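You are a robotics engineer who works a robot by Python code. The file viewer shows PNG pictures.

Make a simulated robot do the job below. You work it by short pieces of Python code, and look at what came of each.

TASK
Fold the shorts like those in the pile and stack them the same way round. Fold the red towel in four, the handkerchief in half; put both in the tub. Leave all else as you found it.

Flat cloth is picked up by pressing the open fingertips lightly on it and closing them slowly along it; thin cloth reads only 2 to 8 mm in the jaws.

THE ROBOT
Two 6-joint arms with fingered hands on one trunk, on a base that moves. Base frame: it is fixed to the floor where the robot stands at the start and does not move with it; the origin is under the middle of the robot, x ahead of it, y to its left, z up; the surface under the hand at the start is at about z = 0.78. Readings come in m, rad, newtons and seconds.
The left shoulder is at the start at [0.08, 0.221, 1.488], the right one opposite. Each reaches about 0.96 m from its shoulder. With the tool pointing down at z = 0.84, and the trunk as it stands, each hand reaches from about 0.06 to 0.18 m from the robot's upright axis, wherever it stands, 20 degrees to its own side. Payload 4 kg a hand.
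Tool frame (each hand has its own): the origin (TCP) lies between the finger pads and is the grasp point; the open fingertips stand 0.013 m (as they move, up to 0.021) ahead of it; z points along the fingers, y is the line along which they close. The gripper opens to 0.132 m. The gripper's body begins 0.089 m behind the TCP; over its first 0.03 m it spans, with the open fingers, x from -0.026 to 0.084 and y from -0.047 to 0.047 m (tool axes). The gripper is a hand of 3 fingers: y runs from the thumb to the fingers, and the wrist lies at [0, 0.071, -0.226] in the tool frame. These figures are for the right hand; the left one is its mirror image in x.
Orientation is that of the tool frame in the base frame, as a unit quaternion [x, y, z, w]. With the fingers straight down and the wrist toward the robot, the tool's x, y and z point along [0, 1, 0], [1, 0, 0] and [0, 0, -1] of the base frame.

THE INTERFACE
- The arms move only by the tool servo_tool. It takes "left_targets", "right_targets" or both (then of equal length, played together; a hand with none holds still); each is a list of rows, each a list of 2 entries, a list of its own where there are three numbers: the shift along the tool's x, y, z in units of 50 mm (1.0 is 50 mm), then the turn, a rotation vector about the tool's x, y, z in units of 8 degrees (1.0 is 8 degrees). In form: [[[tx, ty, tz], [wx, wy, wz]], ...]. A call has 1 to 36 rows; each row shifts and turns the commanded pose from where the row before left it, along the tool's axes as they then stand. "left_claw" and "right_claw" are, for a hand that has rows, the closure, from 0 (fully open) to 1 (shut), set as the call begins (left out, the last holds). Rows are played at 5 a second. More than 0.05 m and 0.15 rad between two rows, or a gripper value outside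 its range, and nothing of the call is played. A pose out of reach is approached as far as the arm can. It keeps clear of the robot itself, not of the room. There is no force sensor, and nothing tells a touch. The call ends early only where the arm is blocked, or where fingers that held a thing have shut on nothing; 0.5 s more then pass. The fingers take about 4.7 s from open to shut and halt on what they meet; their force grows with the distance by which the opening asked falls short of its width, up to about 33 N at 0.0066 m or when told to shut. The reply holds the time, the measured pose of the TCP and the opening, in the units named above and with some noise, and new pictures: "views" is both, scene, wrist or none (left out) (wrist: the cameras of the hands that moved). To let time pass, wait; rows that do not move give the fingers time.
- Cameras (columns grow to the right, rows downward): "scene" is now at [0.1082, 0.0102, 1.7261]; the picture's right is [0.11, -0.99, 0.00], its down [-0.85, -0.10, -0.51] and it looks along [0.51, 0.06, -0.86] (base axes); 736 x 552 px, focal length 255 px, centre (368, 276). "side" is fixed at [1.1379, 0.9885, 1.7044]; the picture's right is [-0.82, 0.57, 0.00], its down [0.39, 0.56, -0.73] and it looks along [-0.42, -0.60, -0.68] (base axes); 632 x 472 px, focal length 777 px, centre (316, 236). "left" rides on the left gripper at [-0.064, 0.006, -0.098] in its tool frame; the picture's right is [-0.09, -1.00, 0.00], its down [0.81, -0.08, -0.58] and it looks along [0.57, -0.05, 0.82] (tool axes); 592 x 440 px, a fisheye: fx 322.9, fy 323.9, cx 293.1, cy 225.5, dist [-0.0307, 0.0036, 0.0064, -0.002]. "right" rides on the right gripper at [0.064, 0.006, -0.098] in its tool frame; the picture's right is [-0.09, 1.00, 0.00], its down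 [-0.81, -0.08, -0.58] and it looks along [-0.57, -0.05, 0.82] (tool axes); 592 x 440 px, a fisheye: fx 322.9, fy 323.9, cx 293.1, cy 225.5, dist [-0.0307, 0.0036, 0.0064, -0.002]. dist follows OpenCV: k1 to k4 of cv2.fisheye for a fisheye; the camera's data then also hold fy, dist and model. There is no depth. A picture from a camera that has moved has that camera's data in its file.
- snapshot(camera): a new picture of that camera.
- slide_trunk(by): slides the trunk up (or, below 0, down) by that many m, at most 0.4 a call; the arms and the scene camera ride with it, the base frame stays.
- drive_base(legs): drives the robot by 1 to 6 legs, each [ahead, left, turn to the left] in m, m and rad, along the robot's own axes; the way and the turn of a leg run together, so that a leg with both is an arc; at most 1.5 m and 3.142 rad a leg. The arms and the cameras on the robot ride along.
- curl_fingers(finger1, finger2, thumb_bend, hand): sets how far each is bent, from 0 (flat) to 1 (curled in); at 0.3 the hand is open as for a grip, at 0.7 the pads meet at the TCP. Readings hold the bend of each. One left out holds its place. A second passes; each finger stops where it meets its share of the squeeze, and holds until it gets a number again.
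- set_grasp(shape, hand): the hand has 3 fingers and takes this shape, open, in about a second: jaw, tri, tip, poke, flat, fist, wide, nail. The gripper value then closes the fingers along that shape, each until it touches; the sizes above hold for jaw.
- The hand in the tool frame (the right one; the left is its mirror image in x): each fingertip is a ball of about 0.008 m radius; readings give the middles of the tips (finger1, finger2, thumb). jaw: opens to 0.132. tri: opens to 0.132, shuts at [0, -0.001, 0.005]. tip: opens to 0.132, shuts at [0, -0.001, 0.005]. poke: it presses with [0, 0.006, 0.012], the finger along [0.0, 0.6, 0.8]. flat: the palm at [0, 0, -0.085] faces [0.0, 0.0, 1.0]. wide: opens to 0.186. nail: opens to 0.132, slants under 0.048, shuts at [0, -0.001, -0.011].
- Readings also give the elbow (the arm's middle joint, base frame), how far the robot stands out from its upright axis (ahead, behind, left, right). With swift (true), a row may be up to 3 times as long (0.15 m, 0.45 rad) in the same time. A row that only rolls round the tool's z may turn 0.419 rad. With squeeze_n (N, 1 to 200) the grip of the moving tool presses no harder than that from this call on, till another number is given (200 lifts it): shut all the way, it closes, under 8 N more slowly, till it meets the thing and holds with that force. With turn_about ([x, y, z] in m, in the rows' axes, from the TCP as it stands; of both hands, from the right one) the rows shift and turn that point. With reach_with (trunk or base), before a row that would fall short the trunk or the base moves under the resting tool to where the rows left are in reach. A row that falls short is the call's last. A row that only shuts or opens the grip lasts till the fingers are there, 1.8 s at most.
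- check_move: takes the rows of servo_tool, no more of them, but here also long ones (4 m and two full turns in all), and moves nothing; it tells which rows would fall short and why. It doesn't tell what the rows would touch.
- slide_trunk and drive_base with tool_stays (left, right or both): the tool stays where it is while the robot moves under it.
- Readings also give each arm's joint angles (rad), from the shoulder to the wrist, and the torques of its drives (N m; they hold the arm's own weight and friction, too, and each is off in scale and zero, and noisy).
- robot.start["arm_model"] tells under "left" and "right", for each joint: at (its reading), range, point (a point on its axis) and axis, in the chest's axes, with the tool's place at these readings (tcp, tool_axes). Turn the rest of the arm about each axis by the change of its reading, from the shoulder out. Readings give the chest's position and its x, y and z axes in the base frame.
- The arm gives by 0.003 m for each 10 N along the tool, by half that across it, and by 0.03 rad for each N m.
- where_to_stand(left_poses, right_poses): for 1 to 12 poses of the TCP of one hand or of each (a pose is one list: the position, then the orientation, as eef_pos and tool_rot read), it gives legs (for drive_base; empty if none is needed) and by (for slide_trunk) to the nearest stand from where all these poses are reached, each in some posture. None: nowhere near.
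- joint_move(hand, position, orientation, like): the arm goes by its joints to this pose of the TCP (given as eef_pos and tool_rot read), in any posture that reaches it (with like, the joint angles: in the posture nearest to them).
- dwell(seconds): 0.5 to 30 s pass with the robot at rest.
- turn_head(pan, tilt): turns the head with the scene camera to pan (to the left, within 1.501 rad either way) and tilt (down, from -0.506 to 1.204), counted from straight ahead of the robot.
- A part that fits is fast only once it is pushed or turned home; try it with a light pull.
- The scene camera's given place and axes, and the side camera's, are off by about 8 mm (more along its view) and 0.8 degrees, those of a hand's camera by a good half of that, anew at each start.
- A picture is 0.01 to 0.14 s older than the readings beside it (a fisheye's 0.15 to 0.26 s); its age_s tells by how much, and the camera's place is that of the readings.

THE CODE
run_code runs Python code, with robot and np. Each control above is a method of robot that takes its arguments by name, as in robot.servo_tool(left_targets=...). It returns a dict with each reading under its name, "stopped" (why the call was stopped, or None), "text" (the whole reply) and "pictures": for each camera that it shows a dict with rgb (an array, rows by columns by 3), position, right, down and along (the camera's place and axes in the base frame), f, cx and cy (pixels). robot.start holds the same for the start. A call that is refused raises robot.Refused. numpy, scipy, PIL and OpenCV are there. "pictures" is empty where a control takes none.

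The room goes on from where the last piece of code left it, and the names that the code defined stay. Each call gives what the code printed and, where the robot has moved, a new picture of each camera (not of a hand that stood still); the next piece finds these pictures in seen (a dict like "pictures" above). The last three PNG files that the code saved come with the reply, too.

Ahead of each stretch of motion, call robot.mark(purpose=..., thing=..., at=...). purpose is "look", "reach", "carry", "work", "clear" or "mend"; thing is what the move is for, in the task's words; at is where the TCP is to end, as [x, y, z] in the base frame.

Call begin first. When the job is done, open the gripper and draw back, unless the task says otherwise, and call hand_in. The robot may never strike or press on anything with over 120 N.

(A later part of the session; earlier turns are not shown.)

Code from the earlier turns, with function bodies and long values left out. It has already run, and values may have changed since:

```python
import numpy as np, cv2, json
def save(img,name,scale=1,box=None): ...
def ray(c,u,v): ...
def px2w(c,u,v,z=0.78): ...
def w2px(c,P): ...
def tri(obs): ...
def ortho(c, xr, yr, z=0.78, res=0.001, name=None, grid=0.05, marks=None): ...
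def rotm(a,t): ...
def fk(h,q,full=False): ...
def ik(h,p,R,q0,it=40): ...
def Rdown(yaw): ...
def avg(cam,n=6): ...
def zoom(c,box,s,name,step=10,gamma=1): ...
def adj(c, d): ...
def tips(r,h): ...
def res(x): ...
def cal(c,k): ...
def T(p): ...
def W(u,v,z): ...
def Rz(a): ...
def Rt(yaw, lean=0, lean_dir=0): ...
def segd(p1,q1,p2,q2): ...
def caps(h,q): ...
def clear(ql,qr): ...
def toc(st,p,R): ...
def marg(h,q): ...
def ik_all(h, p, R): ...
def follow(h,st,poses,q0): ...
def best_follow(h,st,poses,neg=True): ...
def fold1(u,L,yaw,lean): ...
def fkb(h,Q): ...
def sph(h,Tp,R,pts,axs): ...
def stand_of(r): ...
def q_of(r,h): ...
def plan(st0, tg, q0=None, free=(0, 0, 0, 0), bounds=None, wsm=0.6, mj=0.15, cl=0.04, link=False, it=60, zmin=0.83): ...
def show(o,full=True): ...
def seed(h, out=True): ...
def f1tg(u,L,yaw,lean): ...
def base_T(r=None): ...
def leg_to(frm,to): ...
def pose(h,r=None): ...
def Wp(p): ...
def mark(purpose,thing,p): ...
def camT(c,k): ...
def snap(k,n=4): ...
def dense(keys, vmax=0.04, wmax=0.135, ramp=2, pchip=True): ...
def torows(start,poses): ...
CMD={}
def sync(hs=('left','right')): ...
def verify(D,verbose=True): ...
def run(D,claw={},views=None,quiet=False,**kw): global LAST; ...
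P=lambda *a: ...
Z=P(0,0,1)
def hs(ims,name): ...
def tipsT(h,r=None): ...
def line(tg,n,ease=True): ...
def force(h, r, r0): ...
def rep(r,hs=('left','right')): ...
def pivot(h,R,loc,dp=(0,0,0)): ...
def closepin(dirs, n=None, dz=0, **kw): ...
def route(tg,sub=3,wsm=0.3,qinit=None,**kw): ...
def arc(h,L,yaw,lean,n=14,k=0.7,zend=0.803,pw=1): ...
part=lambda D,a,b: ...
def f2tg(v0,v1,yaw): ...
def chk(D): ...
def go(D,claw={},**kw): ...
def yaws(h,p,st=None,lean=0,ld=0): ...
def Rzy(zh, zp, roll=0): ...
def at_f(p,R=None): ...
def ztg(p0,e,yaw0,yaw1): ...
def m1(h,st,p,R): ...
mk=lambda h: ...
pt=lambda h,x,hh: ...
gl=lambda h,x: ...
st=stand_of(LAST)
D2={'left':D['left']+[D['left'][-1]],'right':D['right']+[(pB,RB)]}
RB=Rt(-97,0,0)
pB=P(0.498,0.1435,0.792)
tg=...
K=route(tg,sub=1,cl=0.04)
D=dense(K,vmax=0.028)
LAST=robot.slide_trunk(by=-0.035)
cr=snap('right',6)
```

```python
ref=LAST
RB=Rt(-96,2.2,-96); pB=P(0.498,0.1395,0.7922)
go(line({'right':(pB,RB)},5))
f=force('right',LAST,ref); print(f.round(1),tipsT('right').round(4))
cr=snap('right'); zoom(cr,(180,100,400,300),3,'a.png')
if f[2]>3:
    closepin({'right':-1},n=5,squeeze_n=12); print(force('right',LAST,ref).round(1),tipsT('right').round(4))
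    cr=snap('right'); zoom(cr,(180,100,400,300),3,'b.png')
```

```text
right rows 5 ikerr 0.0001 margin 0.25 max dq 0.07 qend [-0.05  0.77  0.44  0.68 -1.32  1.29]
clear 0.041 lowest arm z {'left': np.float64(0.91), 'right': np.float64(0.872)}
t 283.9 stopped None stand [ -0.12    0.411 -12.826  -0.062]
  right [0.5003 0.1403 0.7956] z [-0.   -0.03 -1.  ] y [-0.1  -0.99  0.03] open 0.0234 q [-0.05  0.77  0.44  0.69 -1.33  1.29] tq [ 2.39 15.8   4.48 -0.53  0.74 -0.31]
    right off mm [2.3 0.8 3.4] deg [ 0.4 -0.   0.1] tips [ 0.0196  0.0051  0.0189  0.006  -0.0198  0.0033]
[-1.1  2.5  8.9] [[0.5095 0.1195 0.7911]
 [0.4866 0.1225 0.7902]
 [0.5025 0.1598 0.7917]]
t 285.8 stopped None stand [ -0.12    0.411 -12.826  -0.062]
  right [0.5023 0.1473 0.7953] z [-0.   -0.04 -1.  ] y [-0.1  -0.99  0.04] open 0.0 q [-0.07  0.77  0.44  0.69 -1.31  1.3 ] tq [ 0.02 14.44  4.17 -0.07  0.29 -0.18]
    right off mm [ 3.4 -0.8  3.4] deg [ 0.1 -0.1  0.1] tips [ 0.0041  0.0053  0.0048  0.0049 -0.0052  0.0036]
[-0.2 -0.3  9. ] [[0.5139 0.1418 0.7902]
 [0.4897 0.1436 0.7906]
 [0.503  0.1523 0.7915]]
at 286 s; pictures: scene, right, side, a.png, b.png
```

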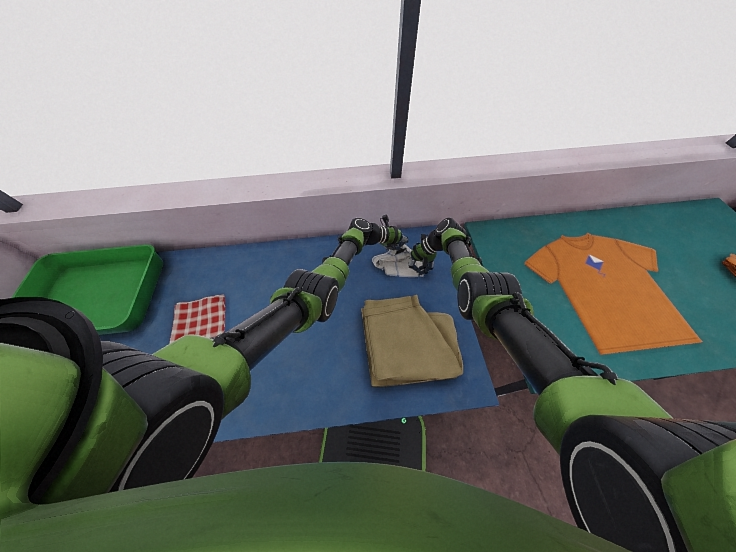

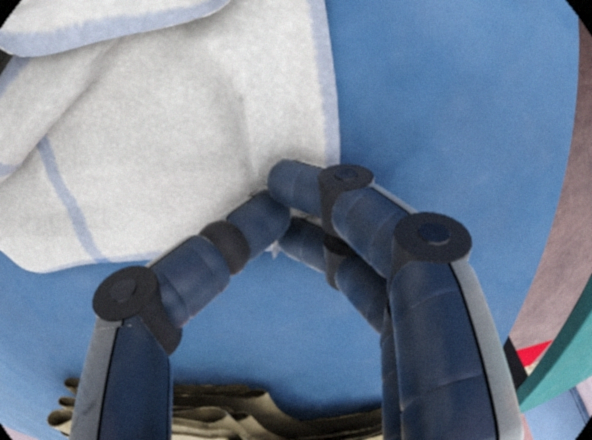

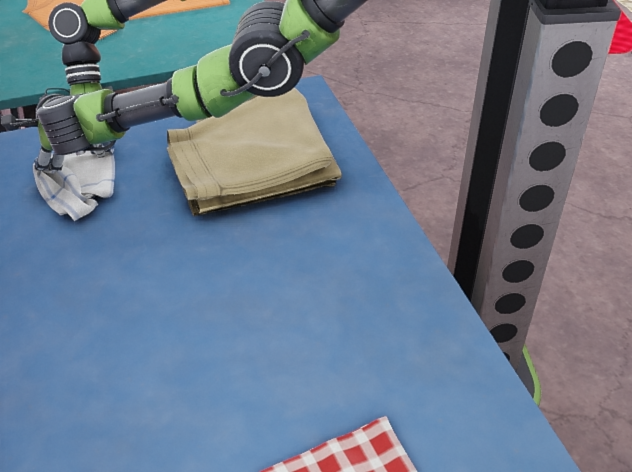

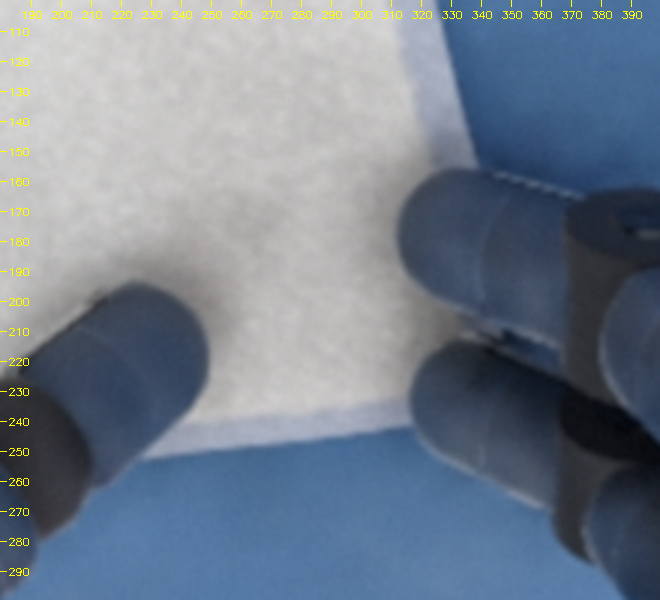

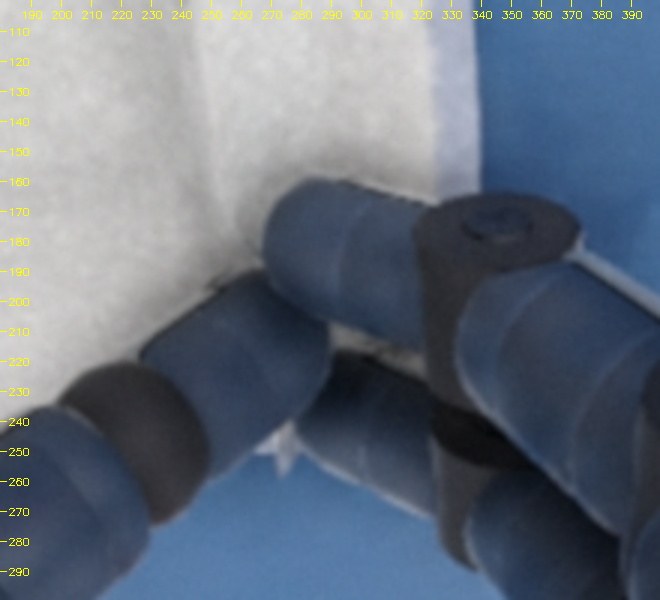

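```python
go(line({'right':(CMD['right'][0]+Z*0.02,None)},3))
cr=snap('right',6); zoom(cr,(150,60,420,300),3,'b.png'); cs=snap('scene',6); zoom(cs,(365,225,455,290),10,'a.png')
```

```text
right rows 3 ikerr 0.0000 margin 0.35 max dq 0.10 qend [-0.07  0.7   0.62  0.67 -1.41  1.38]
clear 0.035 lowest arm z {'left': np.float64(0.909), 'right': np.float64(0.881)}
t 286.9 stopped None stand [ -0.118   0.411 -12.826  -0.062]
  right [0.4997 0.1473 0.8119] z [-0.   -0.04 -1.  ] y [-0.1  -0.99  0.04] open 0.0 q [-0.07  0.69  0.64  0.67 -1.41  1.38] tq [ 0.32 19.37  7.11  0.32 -0.05 -0.15]
    right off mm [ 0.8 -0.9  0. ] deg [ 0.1 -0.1  0.1] tips [ 0.0041  0.0053  0.0037  0.005  -0.0052  0.0036]
at 287 s; pictures: scene, right, side, b.png, a.png
```

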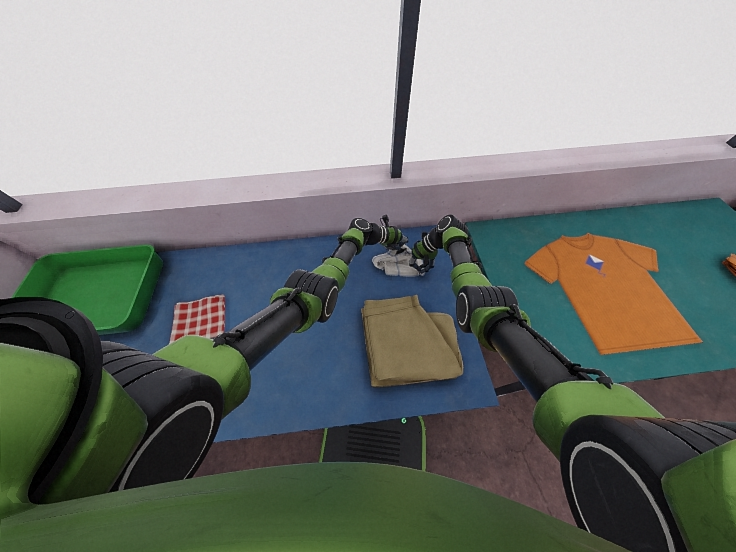

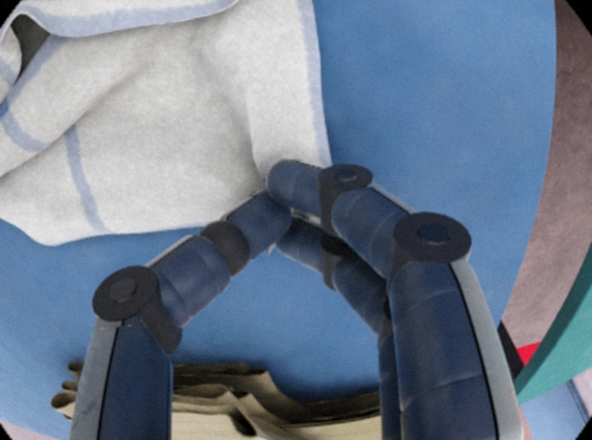

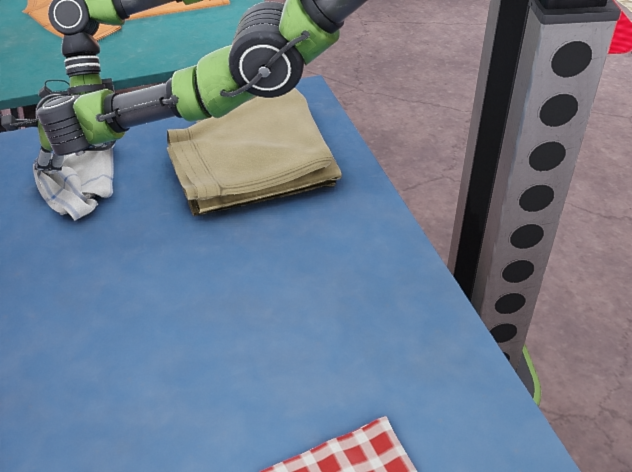

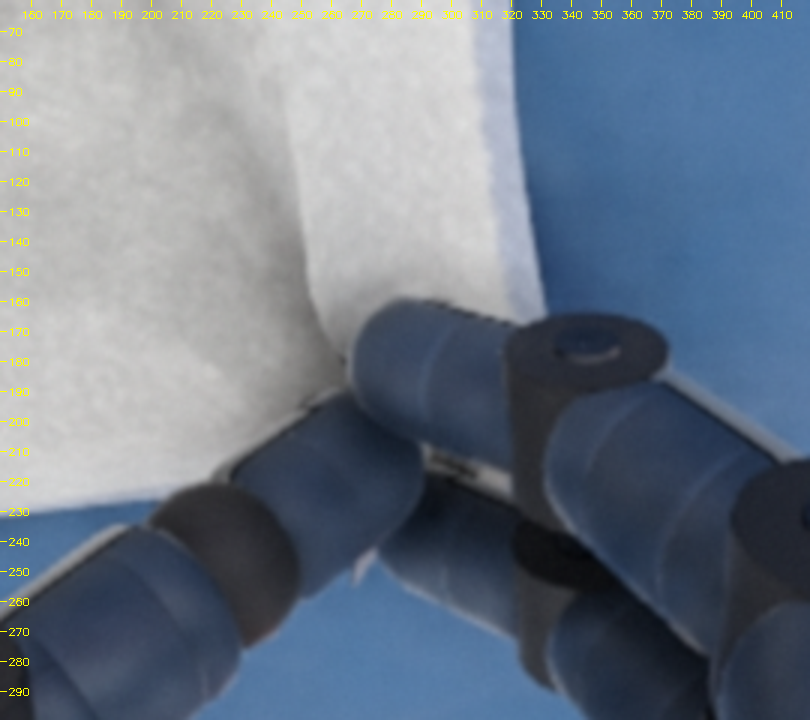

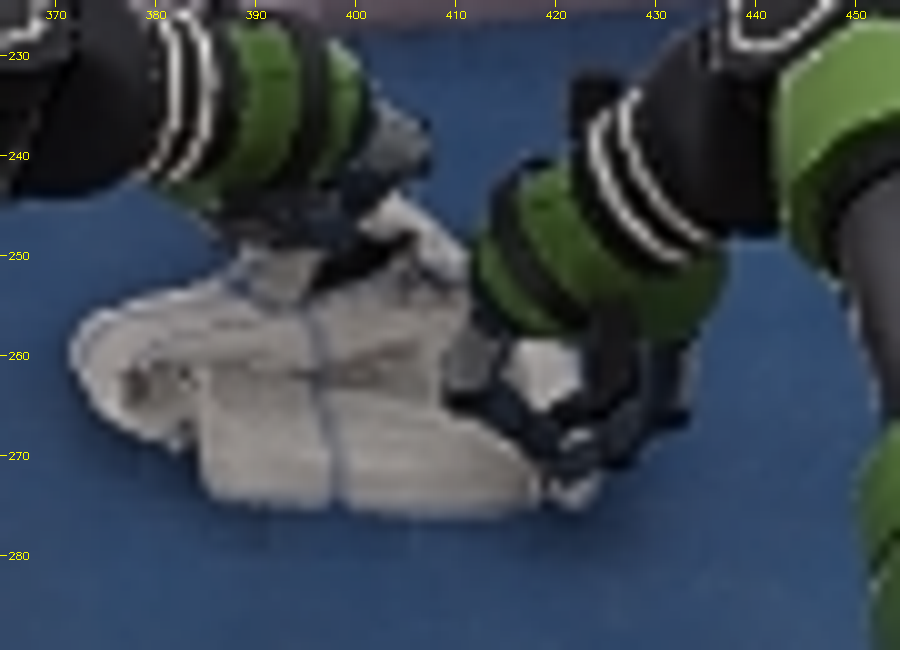

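```python
a_=np.array([np.cos(np.radians(-12.8)),np.sin(np.radians(-12.8)),0]); l_=np.array([-a_[1],a_[0],0])
c0=P(-0.119,0.411,0)+a_*0.615
mark('work','handkerchief',c0-l_*0.09+Z*1.03)
tg={'left':[(P(0.575,0.255,0.92),Rt(84,28,-45),1.5),(c0+l_*0.075+Z*1.03,Rt(77,25,-45),1.5)],
    'right':[(P(0.49,0.15,0.90),Rt(-80,10,0),1.5),(c0-l_*0.095+Z*1.03,Rt(-45,35,5),1.5)]}
K=route(tg,sub=2,cl=0.04); D=dense(K,vmax=0.022); go(D)
cs=snap('scene',6); cd=snap('side',6); zoom(cs,(330,200,450,310),8,'a.png'); zoom(cd,(20,20,220,240),4,'b.png')
```

```text
left plan err 0.0003 rot dev [1. 0. 0.] end dev [ 0. -0. -0.]
right plan err 0.0003 rot dev [8. 6. 6.] end dev [-8.  6.  6.]
left rows 14 ikerr 0.0001 margin 0.40 max dq 0.15 qend [-0.05  0.3   1.81  0.91 -1.61  1.76]
right rows 14 ikerr 0.0001 margin 0.13 max dq 0.13 qend [-0.1   0.22  1.93  0.6  -1.87  0.83]
clear 0.036 lowest arm z {'left': np.float64(0.916), 'right': np.float64(0.896)}
t 290.7 stopped None stand [ -0.12    0.411 -12.826  -0.062]
  left [0.4977 0.3476 1.0297] z [ 0.3 -0.3 -0.9] y [ 0.26  0.94 -0.23] open 0.0 q [-0.06  0.29  1.81  0.9  -1.59  1.76] tq [ 1.69 18.51  5.5   0.8   0.44 -0.06]
  right [0.4588 0.1812 1.03  ] z [ 0.7   0.01 -0.71] y [ 0.44 -0.79  0.43] open 0.0 q [-0.1   0.22  1.93  0.6  -1.86  0.82] tq [ 0.88 11.89  7.2   0.19  0.66 -0.28]
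    left off mm [ 0.3 -0.3 -0.3] deg [-0.1 -0.2  0.3] tips [ 0.0043  0.0072  0.0041  0.0062 -0.0059  0.0055]
    right off mm [-0.9 -0.9  0. ] deg [ 0.  -0.1  0.1] tips [ 0.0041  0.0053  0.0037  0.005  -0.0052  0.0036]
at 293 s; pictures: scene, right, left, side, a.png, b.png
```

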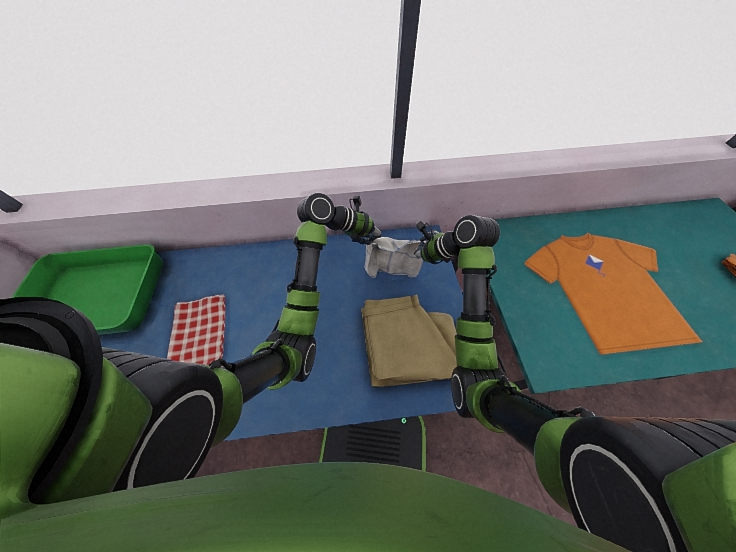

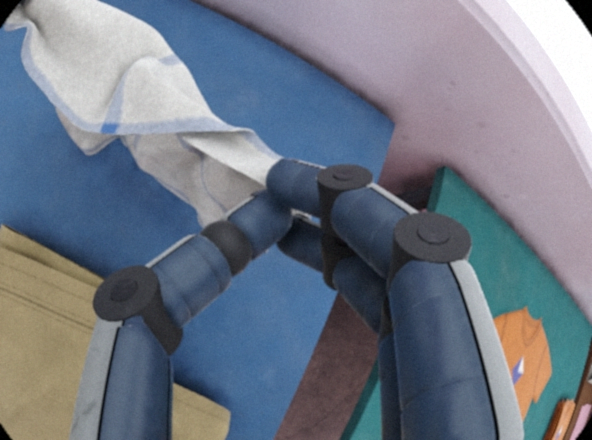

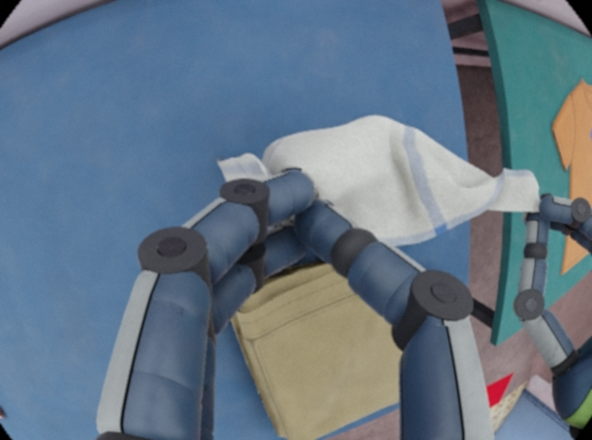

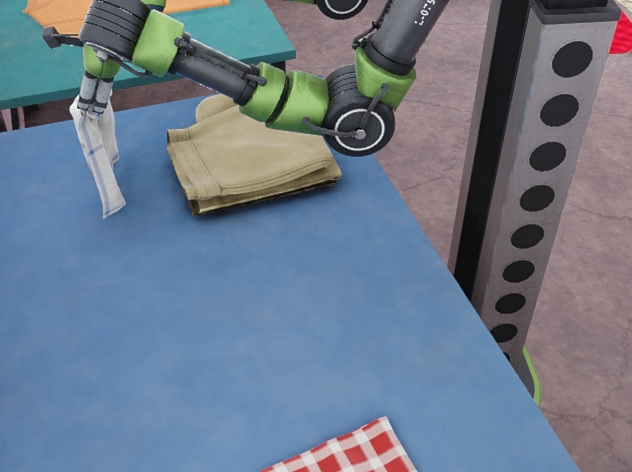

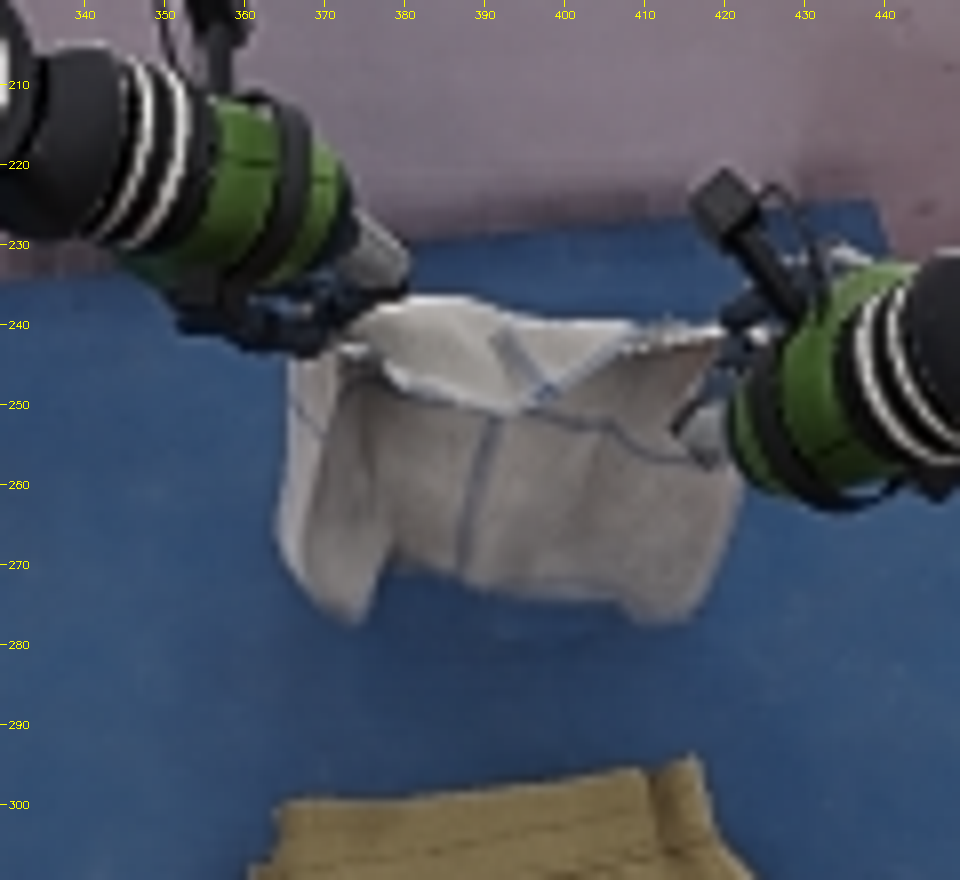

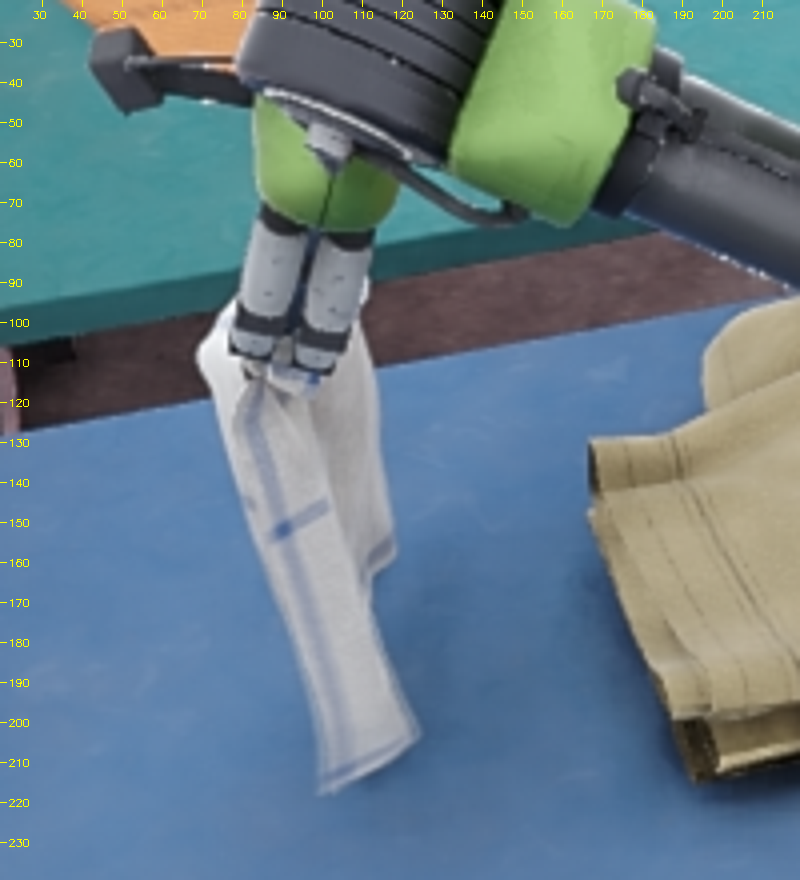

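```python
mark('carry','handkerchief',P(0.495,0.54,1.03))
b=base_T()
LAST=robot.drive_base(legs=[leg_to(b,[-0.125,0.637,0])]); rep(LAST); sync()
st=stand_of(LAST)
for dz in (0,0.05):
    tg={'left':[(P(0.30,0.735,1.03),Rt(125,10,-90),2),(P(0.48,0.735,0.875),Rt(100,10,-90),2),(P(0.335,0.735,0.80),Rt(90,15,-90),5)],
        'right':[(P(0.30,0.54,1.03),Rt(-15,45,0),1.5),(P(0.48,0.54,0.875),Rt(0,15,0),2),(P(0.335,0.54,0.80),Rt(0,15,0),3)]}
    show(plan(st+[0,0,0,dz],tg,{h:q_of(LAST,h) for h in tg},wsm=0.1))
```

```text
t 294.9 stopped None stand [-0.119  0.642 -0.287 -0.062]
  left [0.4984 0.7133 1.0295] z [ 0.36 -0.23 -0.9 ] y [ 0.05  0.97 -0.23] open 0.0 q [-0.05  0.3   1.81  0.9  -1.59  1.75] tq [ 2.46 18.45  5.63  0.93  0.33  0.07]
  right [0.4958 0.5425 1.0299] z [ 0.69  0.16 -0.71] y [ 0.6  -0.67  0.43] open 0.0 q [-0.1   0.22  1.93  0.6  -1.86  0.82] tq [ 0.51 11.85  7.55  0.18  0.56 -0.21]
cost 2.17 stand [-0.119  0.642 -0.287 -0.062] clear 0.051
  left err 0.0 margin 0.15
      [0.3   0.735 1.03 ] [-1.  3.  1.] [-0.08 -0.02  2.3   0.7  -1.72  2.61]
      [0.48  0.735 0.875] [-0. -0. -0.] [-0.03  0.35  1.32  0.85 -1.5   1.81]
      [0.335 0.735 0.8  ] [-0.  0. -0.] [ 0.01 -0.    1.53  0.96 -1.55  1.54]
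  right err 0.0007 margin 0.15
      [0.301 0.54  1.03 ] [-24. -21.  14.] [-0.82 -0.2   2.3  -0.41 -1.86  1.31]
      [0.48  0.54  0.875] [-19.   3.   3.] [-0.24  0.24  1.52  0.1  -1.86  0.28]
      [0.335 0.54  0.8  ] [-11.   2.   2.] [-0.32 -0.05  1.69  0.13 -1.86  0.35]
cost 0.86 stand [-0.119  0.642 -0.287 -0.012] clear 0.069
  left err 0.0 margin 0.23
      [0.3   0.735 1.03 ] [-1.  2.  1.] [-0.08 -0.11  2.21  0.69 -1.58  2.5 ]
      [0.48  0.735 0.875] [-0. -0. -0.] [-0.03  0.36  1.16  0.87 -1.4   1.69]
      [0.335 0.735 0.8  ] [-0.  0. -0.] [ 0.01  0.03  1.35  0.97 -1.46  1.41]
  right err 0.0008 margin 0.14
      [0.301 0.54  1.029] [ -4. -14.  18.] [-0.54 -0.22  2.31  0.05 -1.86  1.16]
      [0.48  0.54  0.875] [-9.  1.  2.] [-0.23  0.35  1.25  0.1  -1.86  0.26]
      [0.335 0.54  0.8  ] [-2.  0.  0.] [-0.31  0.06  1.43  0.13 -1.86  0.32]
at 295 s; pictures: scene, right, left, side
```

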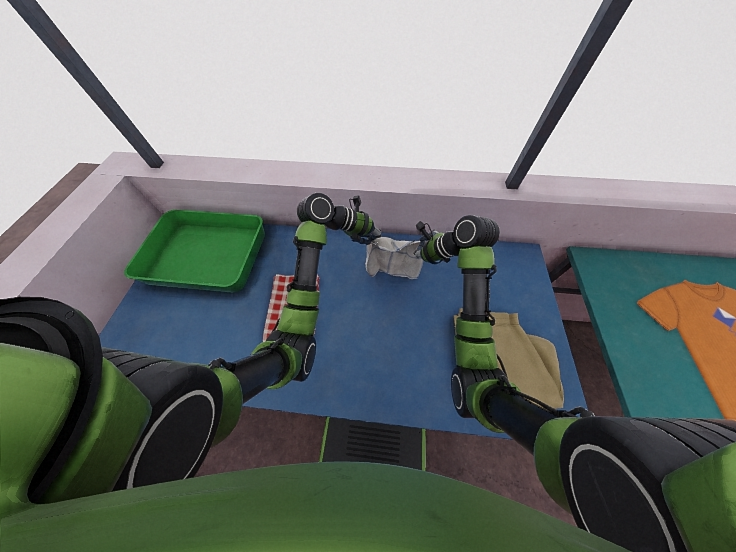

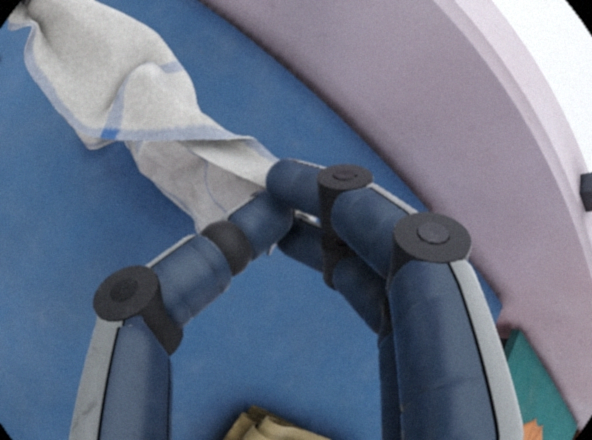

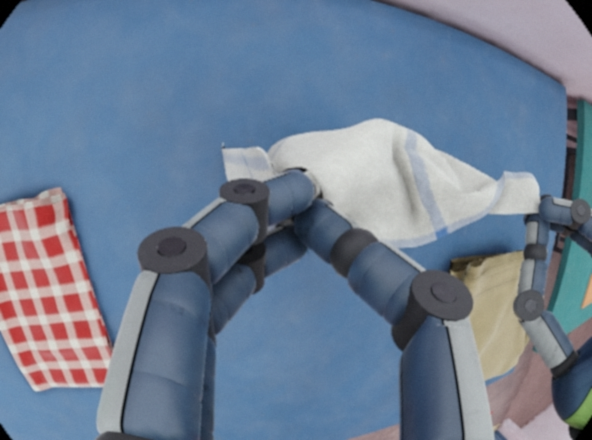

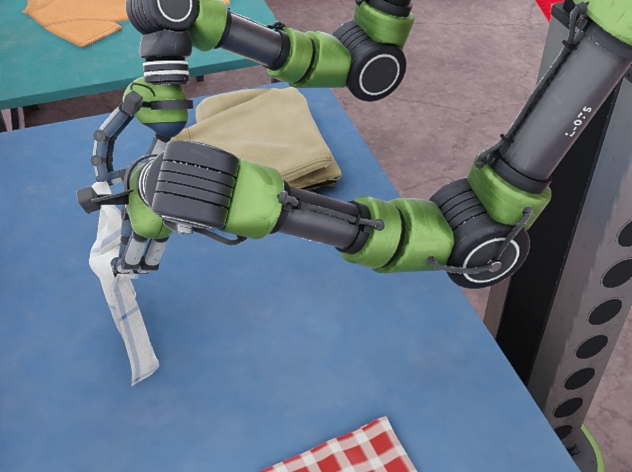

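```python
mark('work','handkerchief',P(0.32,0.54,1.035))
LAST=robot.slide_trunk(by=0.07,tool_stays='both'); rep(LAST); sync()
tg={'left':[(P(0.32,0.735,1.04),Rt(130,10,-110),2)],'right':[(P(0.32,0.543,1.04),Rt(-15,48,0),1.5)]}
K=route(tg,sub=3,cl=0.04); D=dense(K,vmax=0.022); go(D)
cs=snap('scene',6); cd=snap('side',6); zoom(cs,(320,240,450,350),7,'a.png'); zoom(cd,(130,150,350,400),4,'b.png')
```

```text
t 297.3 stopped None stand [-0.119  0.639 -0.305  0.007]
  left [0.4988 0.7113 1.0292] z [ 0.36 -0.23 -0.9 ] y [ 0.05  0.97 -0.23] open 0.0 q [-0.05  0.24  1.68  0.91 -1.48  1.61] tq [ 2.7  18.36  6.49  0.9   0.26  0.05]
  right [0.4959 0.5405 1.0293] z [ 0.69  0.16 -0.71] y [ 0.6  -0.67  0.43] open 0.0 q [-0.1   0.15  1.8   0.57 -1.7   0.71] tq [ 1.   12.    8.63  0.37  0.46 -0.19]
left plan err 0.0 rot dev [0. 0. 0.] end dev [0. 0. 0.]
right plan err 0.0001 rot dev [ 6. 11.  4.] end dev [ 6. 11.  4.]
left rows 11 ikerr 0.0000 margin 0.25 max dq 0.12 qend [-0.09 -0.06  2.16  0.62 -1.56  2.59]
right rows 11 ikerr 0.0000 margin 0.12 max dq 0.07 qend [-0.22 -0.26  2.3   0.36 -1.87  0.45]
clear 0.083 lowest arm z {'left': np.float64(1.048), 'right': np.float64(1.048)}
t 301.2 stopped None stand [-0.121  0.639 -0.305  0.007]
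  left [0.3196 0.7356 1.0402] z [-0.06 -0.16 -0.98] y [-0.64  0.77 -0.09] open 0.0 q [-0.1  -0.06  2.16  0.62 -1.55  2.58] tq [ 2.74 10.24  6.    0.85  0.32  0.14]
  right [0.3201 0.5428 1.0402] z [ 0.69  0.21 -0.69] y [ 0.72 -0.31  0.62] open 0.0 q [-0.22 -0.26  2.29  0.35 -1.86  0.45] tq [ 0.71  4.33  7.48  0.13  0.43 -0.19]
    left off mm [-0.4  0.6  0.2] deg [ 0.2 -0.1 -0.2] tips [ 0.0043  0.0072  0.0029  0.0051 -0.0059  0.0055]
    right off mm [ 0.1 -0.2  0.2] deg [-0.   0.1  0.1] tips [ 0.0041  0.0053  0.0039  0.005  -0.0044  0.0035]
at 302 s; pictures: scene, right, left, side, a.png, b.png
```

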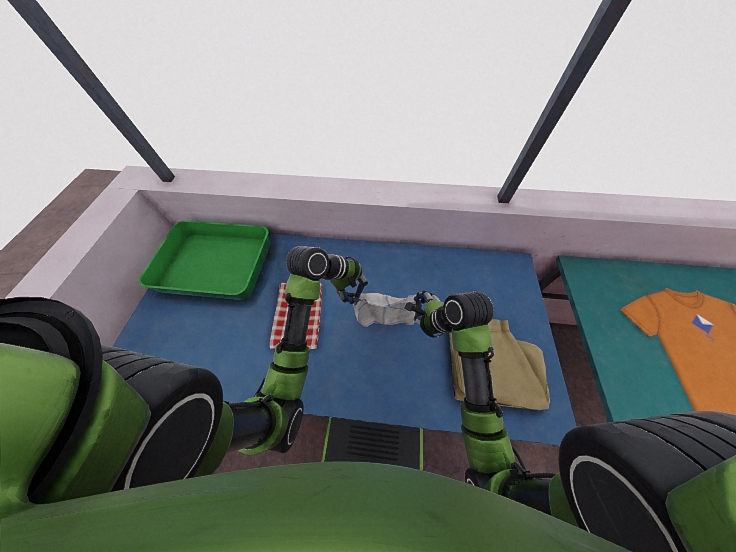

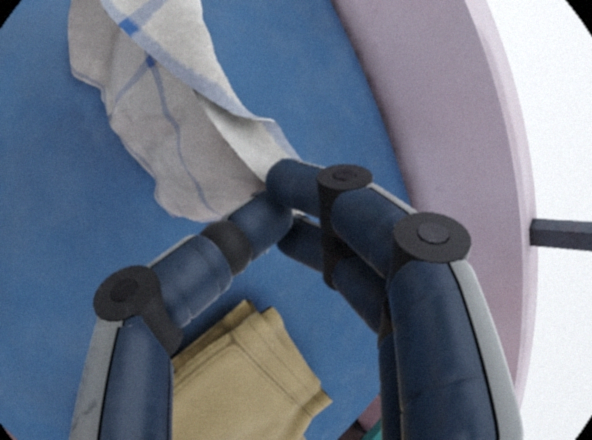

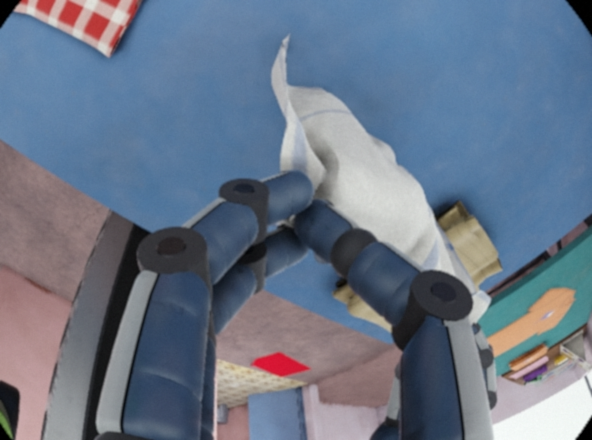

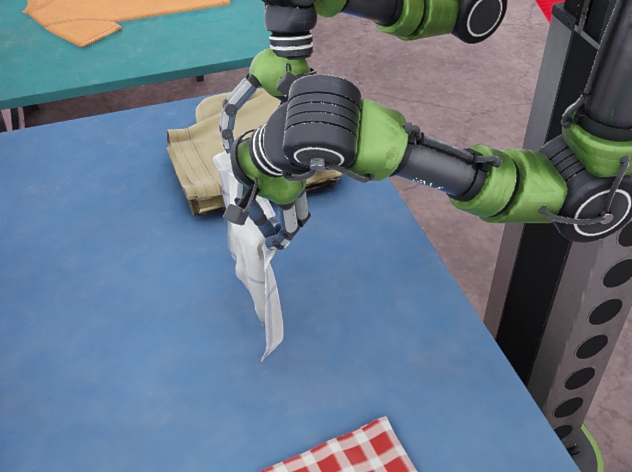

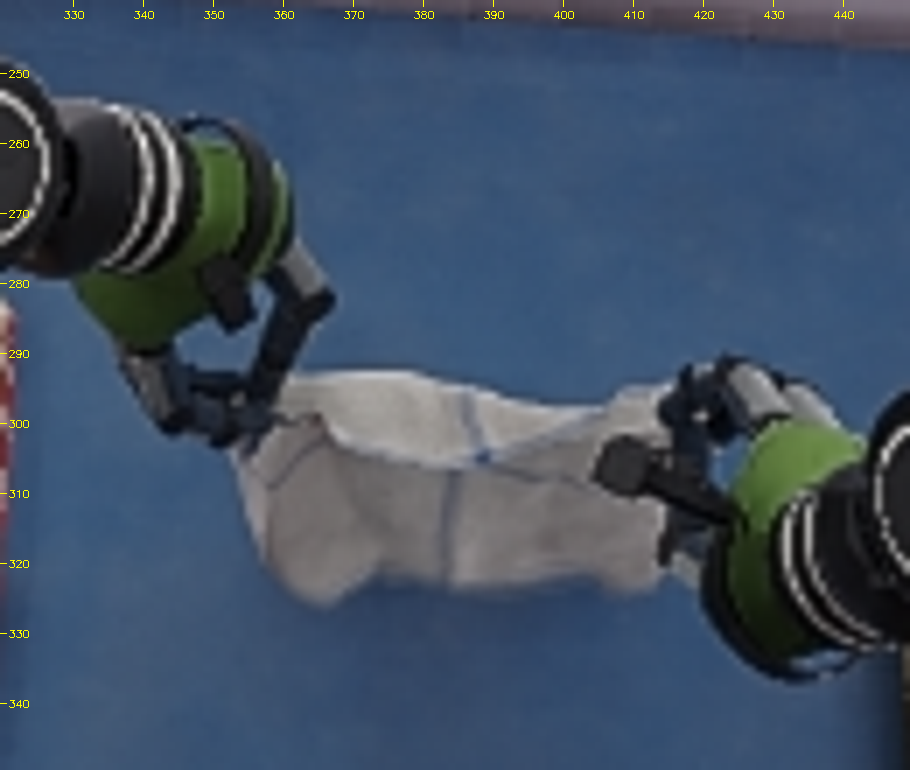

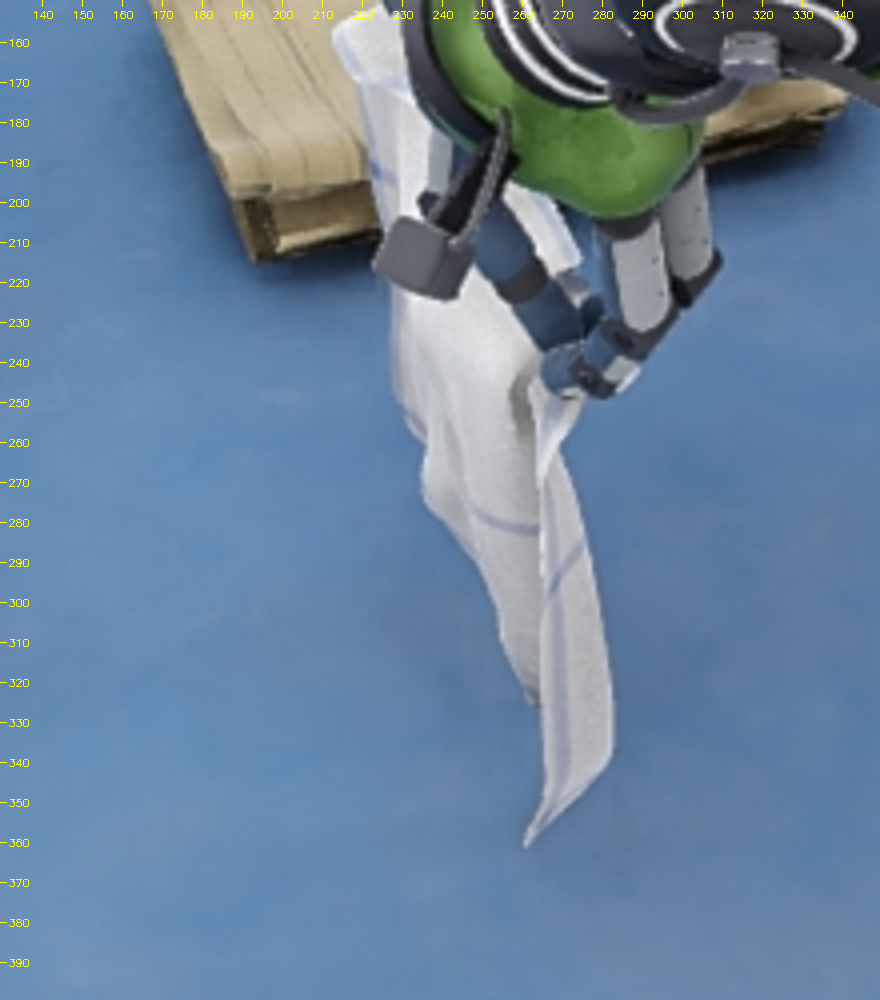

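```python
cl=snap('left',6); cr=snap('right',6)
print(tri([(cd,261,361),(cl,289,36)]), tri([(cr,150,62),(cs,383.5,305.5)]), tri([(cr,128,26),(cs,388.5,305)]))
tg={'left':[(P(0.305,0.739,1.025),Rt(130,10,-110),2),(P(0.345,0.739,1.0),Rt(126,10,-110),2),(P(0.41,0.739,0.95),Rt(116,10,-100),2),(P(0.465,0.739,0.895),Rt(105,10,-90),2)],
    'right':[(P(0.305,0.54,1.025),Rt(-15,46,5),1.5),(P(0.345,0.54,1.0),Rt(-12,40,5),1.5),(P(0.41,0.54,0.95),Rt(-6,30,0),1.5),(P(0.465,0.54,0.895),Rt(0,18,0),1.5)]}
K=route(tg,sub=1,cl=0.04); D=dense(K,vmax=0.018); verify(D); print(chk(D))
```

```text
(array([0.3475, 0.7471, 0.8063]), [np.float64(0.00117665263476126), np.float64(0.0011766526347612891)]) (array([0.3443, 0.6464, 0.9252]), [np.float64(0.0010114136455762735), np.float64(0.001011413645576279)]) (array([0.3056, 0.6321, 1.0216]), [np.float64(7.66917993293861e-05), np.float64(7.669179932949379e-05)])
left plan err 0.0 rot dev [0. 0. 1.] end dev [-0. -0. -1.]
right plan err 0.0001 rot dev [8. 8. 3.] end dev [-8.  1.  2.]
left rows 15 ikerr 0.0002 margin 0.36 max dq 0.09 qend [-0.03  0.29  1.28  0.84 -1.37  1.8 ]
right rows 15 ikerr 0.0002 margin 0.13 max dq 0.11 qend [-0.25  0.29  1.34  0.09 -1.87  0.27]
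clear 0.086 lowest arm z {'left': np.float64(0.97), 'right': np.float64(0.959)}
True
at 302 s; pictures: scene, side
```

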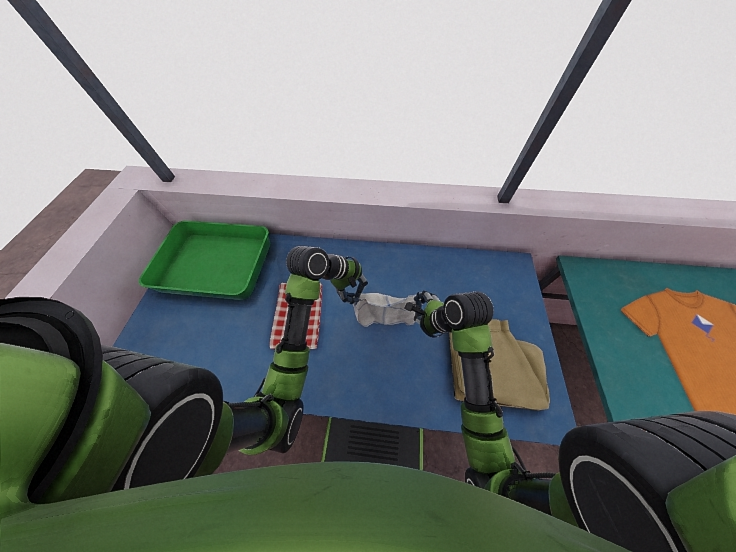

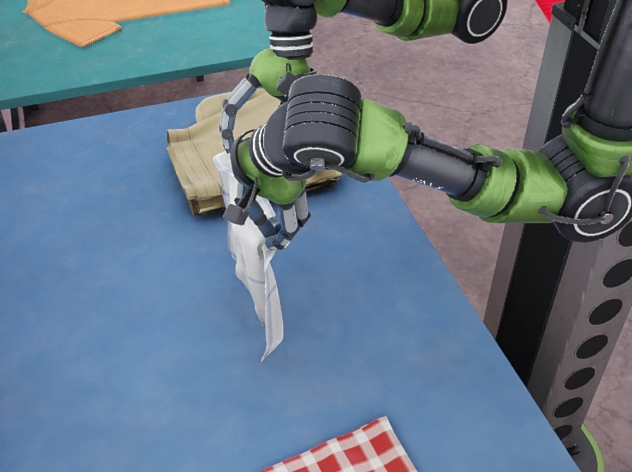

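```python
mark('work','handkerchief',P(0.465,0.54,0.895))
run(D)
cs=snap('scene',6); cd=snap('side',6); ortho(cs,(0.25,0.65),(0.42,0.86),0.782,0.0005,'a.png'); zoom(cd,(90,200,330,420),4,'b.png')
```

```text
t 305.7 stopped None stand [-0.119  0.64  -0.305  0.007]
  left [0.4643 0.7399 0.896 ] z [ 0.01 -0.16 -0.99] y [-0.27  0.95 -0.16] open 0.0 q [-0.03  0.28  1.3   0.84 -1.36  1.81] tq [ 2.08 18.45  5.53  0.91  0.23  0.04]
  right [0.4647 0.5401 0.8952] z [ 0.44  0.02 -0.9 ] y [ 0.9  -0.03  0.44] open 0.0 q [-0.25  0.28  1.36  0.09 -1.86  0.28] tq [ 0.29 13.63  7.56 -0.05  0.   -0.12]
    left off mm [-0.7  0.9  1. ] deg [ 0.1 -0.1  0.4] tips [ 0.0043  0.0072  0.0029  0.0051 -0.0059  0.0055]
    right off mm [-0.3  0.1  0.2] deg [ 0.  -0.4 -0.1] tips [ 0.0016  0.0041  0.0041  0.0061 -0.0034  0.0025]
at 306 s; pictures: scene, right, left, side, a.png, b.png
```

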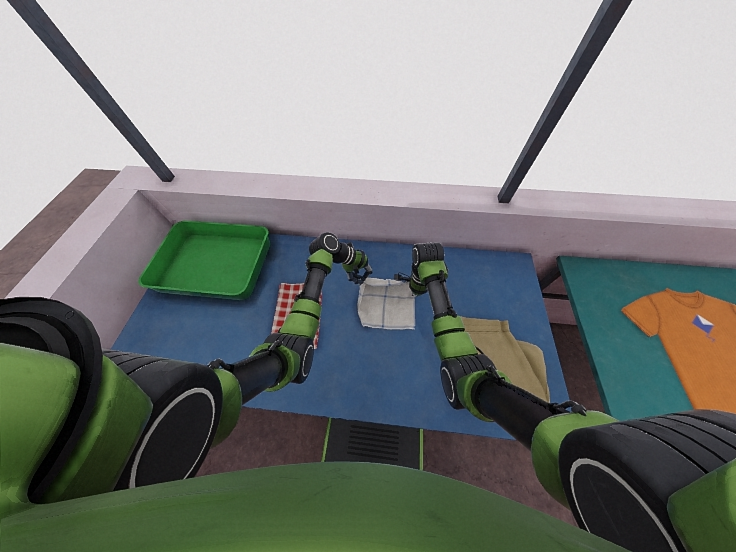

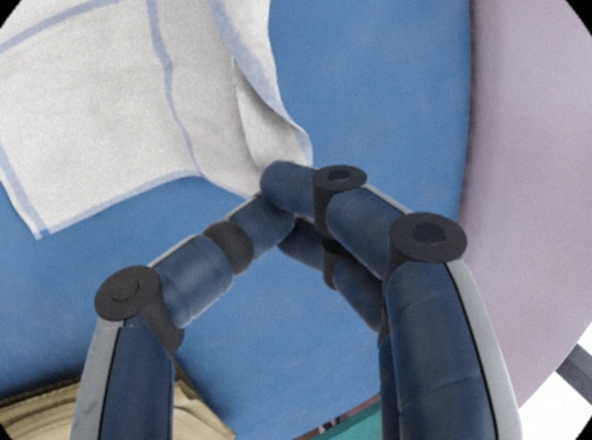

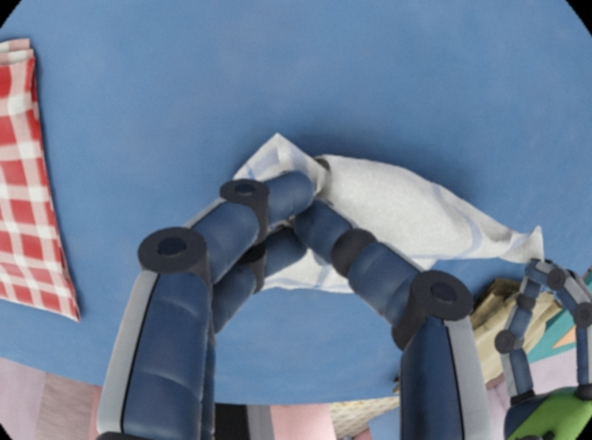

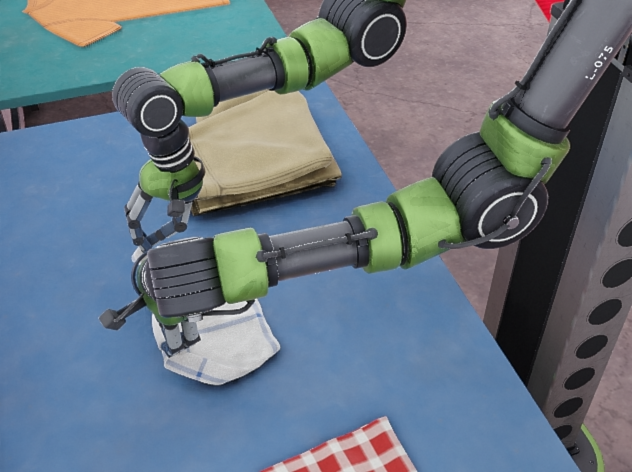

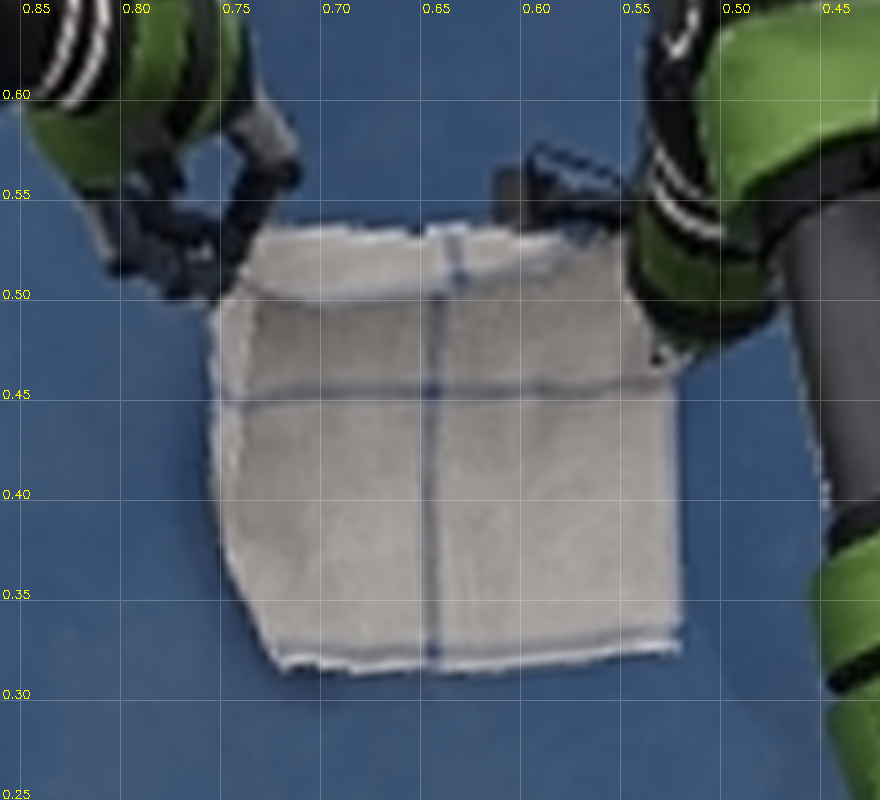

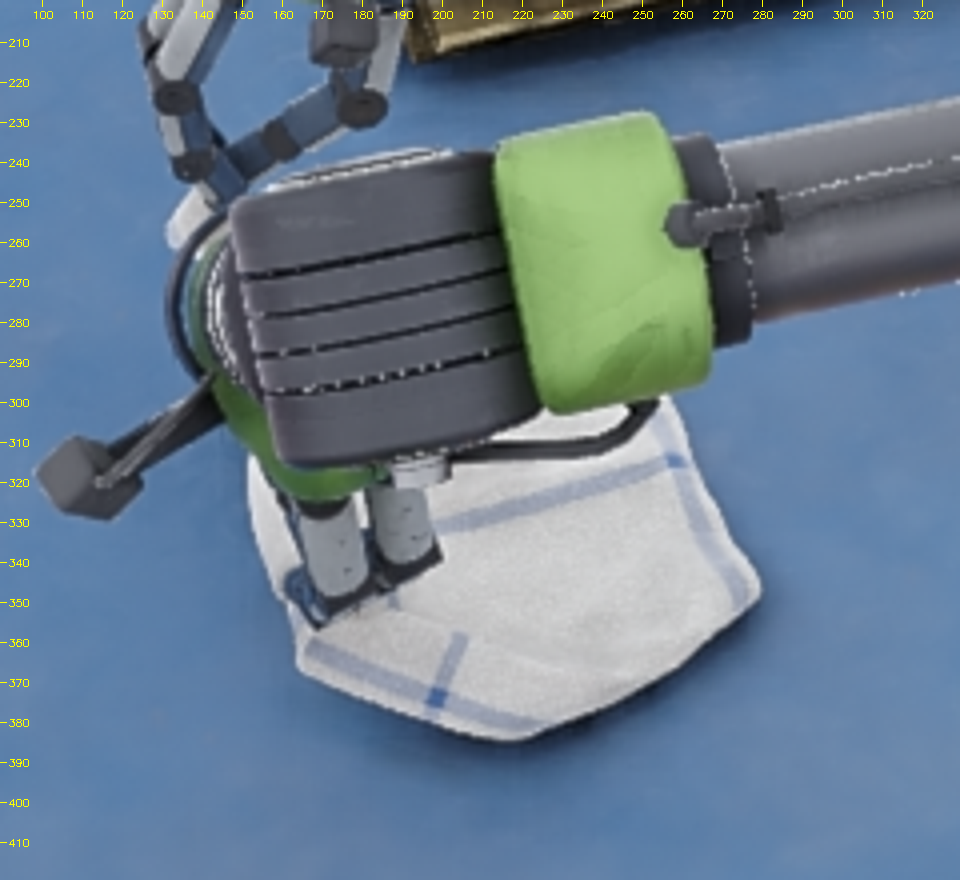

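```python
mark('mend','handkerchief',P(0.31,0.54,1.035))
tg={'left':[(P(0.385,0.739,0.985),Rt(138,28,-90),2),(P(0.31,0.739,1.04),Rt(172,45,-90),2)],
    'right':[(P(0.385,0.54,0.985),Rt(-8,36,3),1.5),(P(0.31,0.54,1.04),Rt(-15,48,8),1.5)]}
K=route(tg,sub=2,cl=0.04); D=dense(K,vmax=0.025); Q=verify(D); print(chk(D)); print(K['left'][-1][1].round(2))
```

```text
left plan err 0.0 rot dev [ 4.  3. 10.] end dev [ 4.  3. 10.]
right plan err 0.0001 rot dev [6. 9. 3.] end dev [6. 9. 3.]
left rows 12 ikerr 0.0001 margin 0.14 max dq 0.13 qend [ 0.22 -0.28  2.1   1.06 -1.16  2.87]
right rows 12 ikerr 0.0001 margin 0.11 max dq 0.14 qend [-0.14 -0.29  2.31  0.45 -1.87  0.38]
clear 0.089 lowest arm z {'left': np.float64(0.976), 'right': np.float64(0.964)}
True
[[-0.31 -0.95  0.07]
 [-0.65  0.16 -0.75]
 [ 0.7  -0.27 -0.66]]
at 306 s; pictures: scene, side
```

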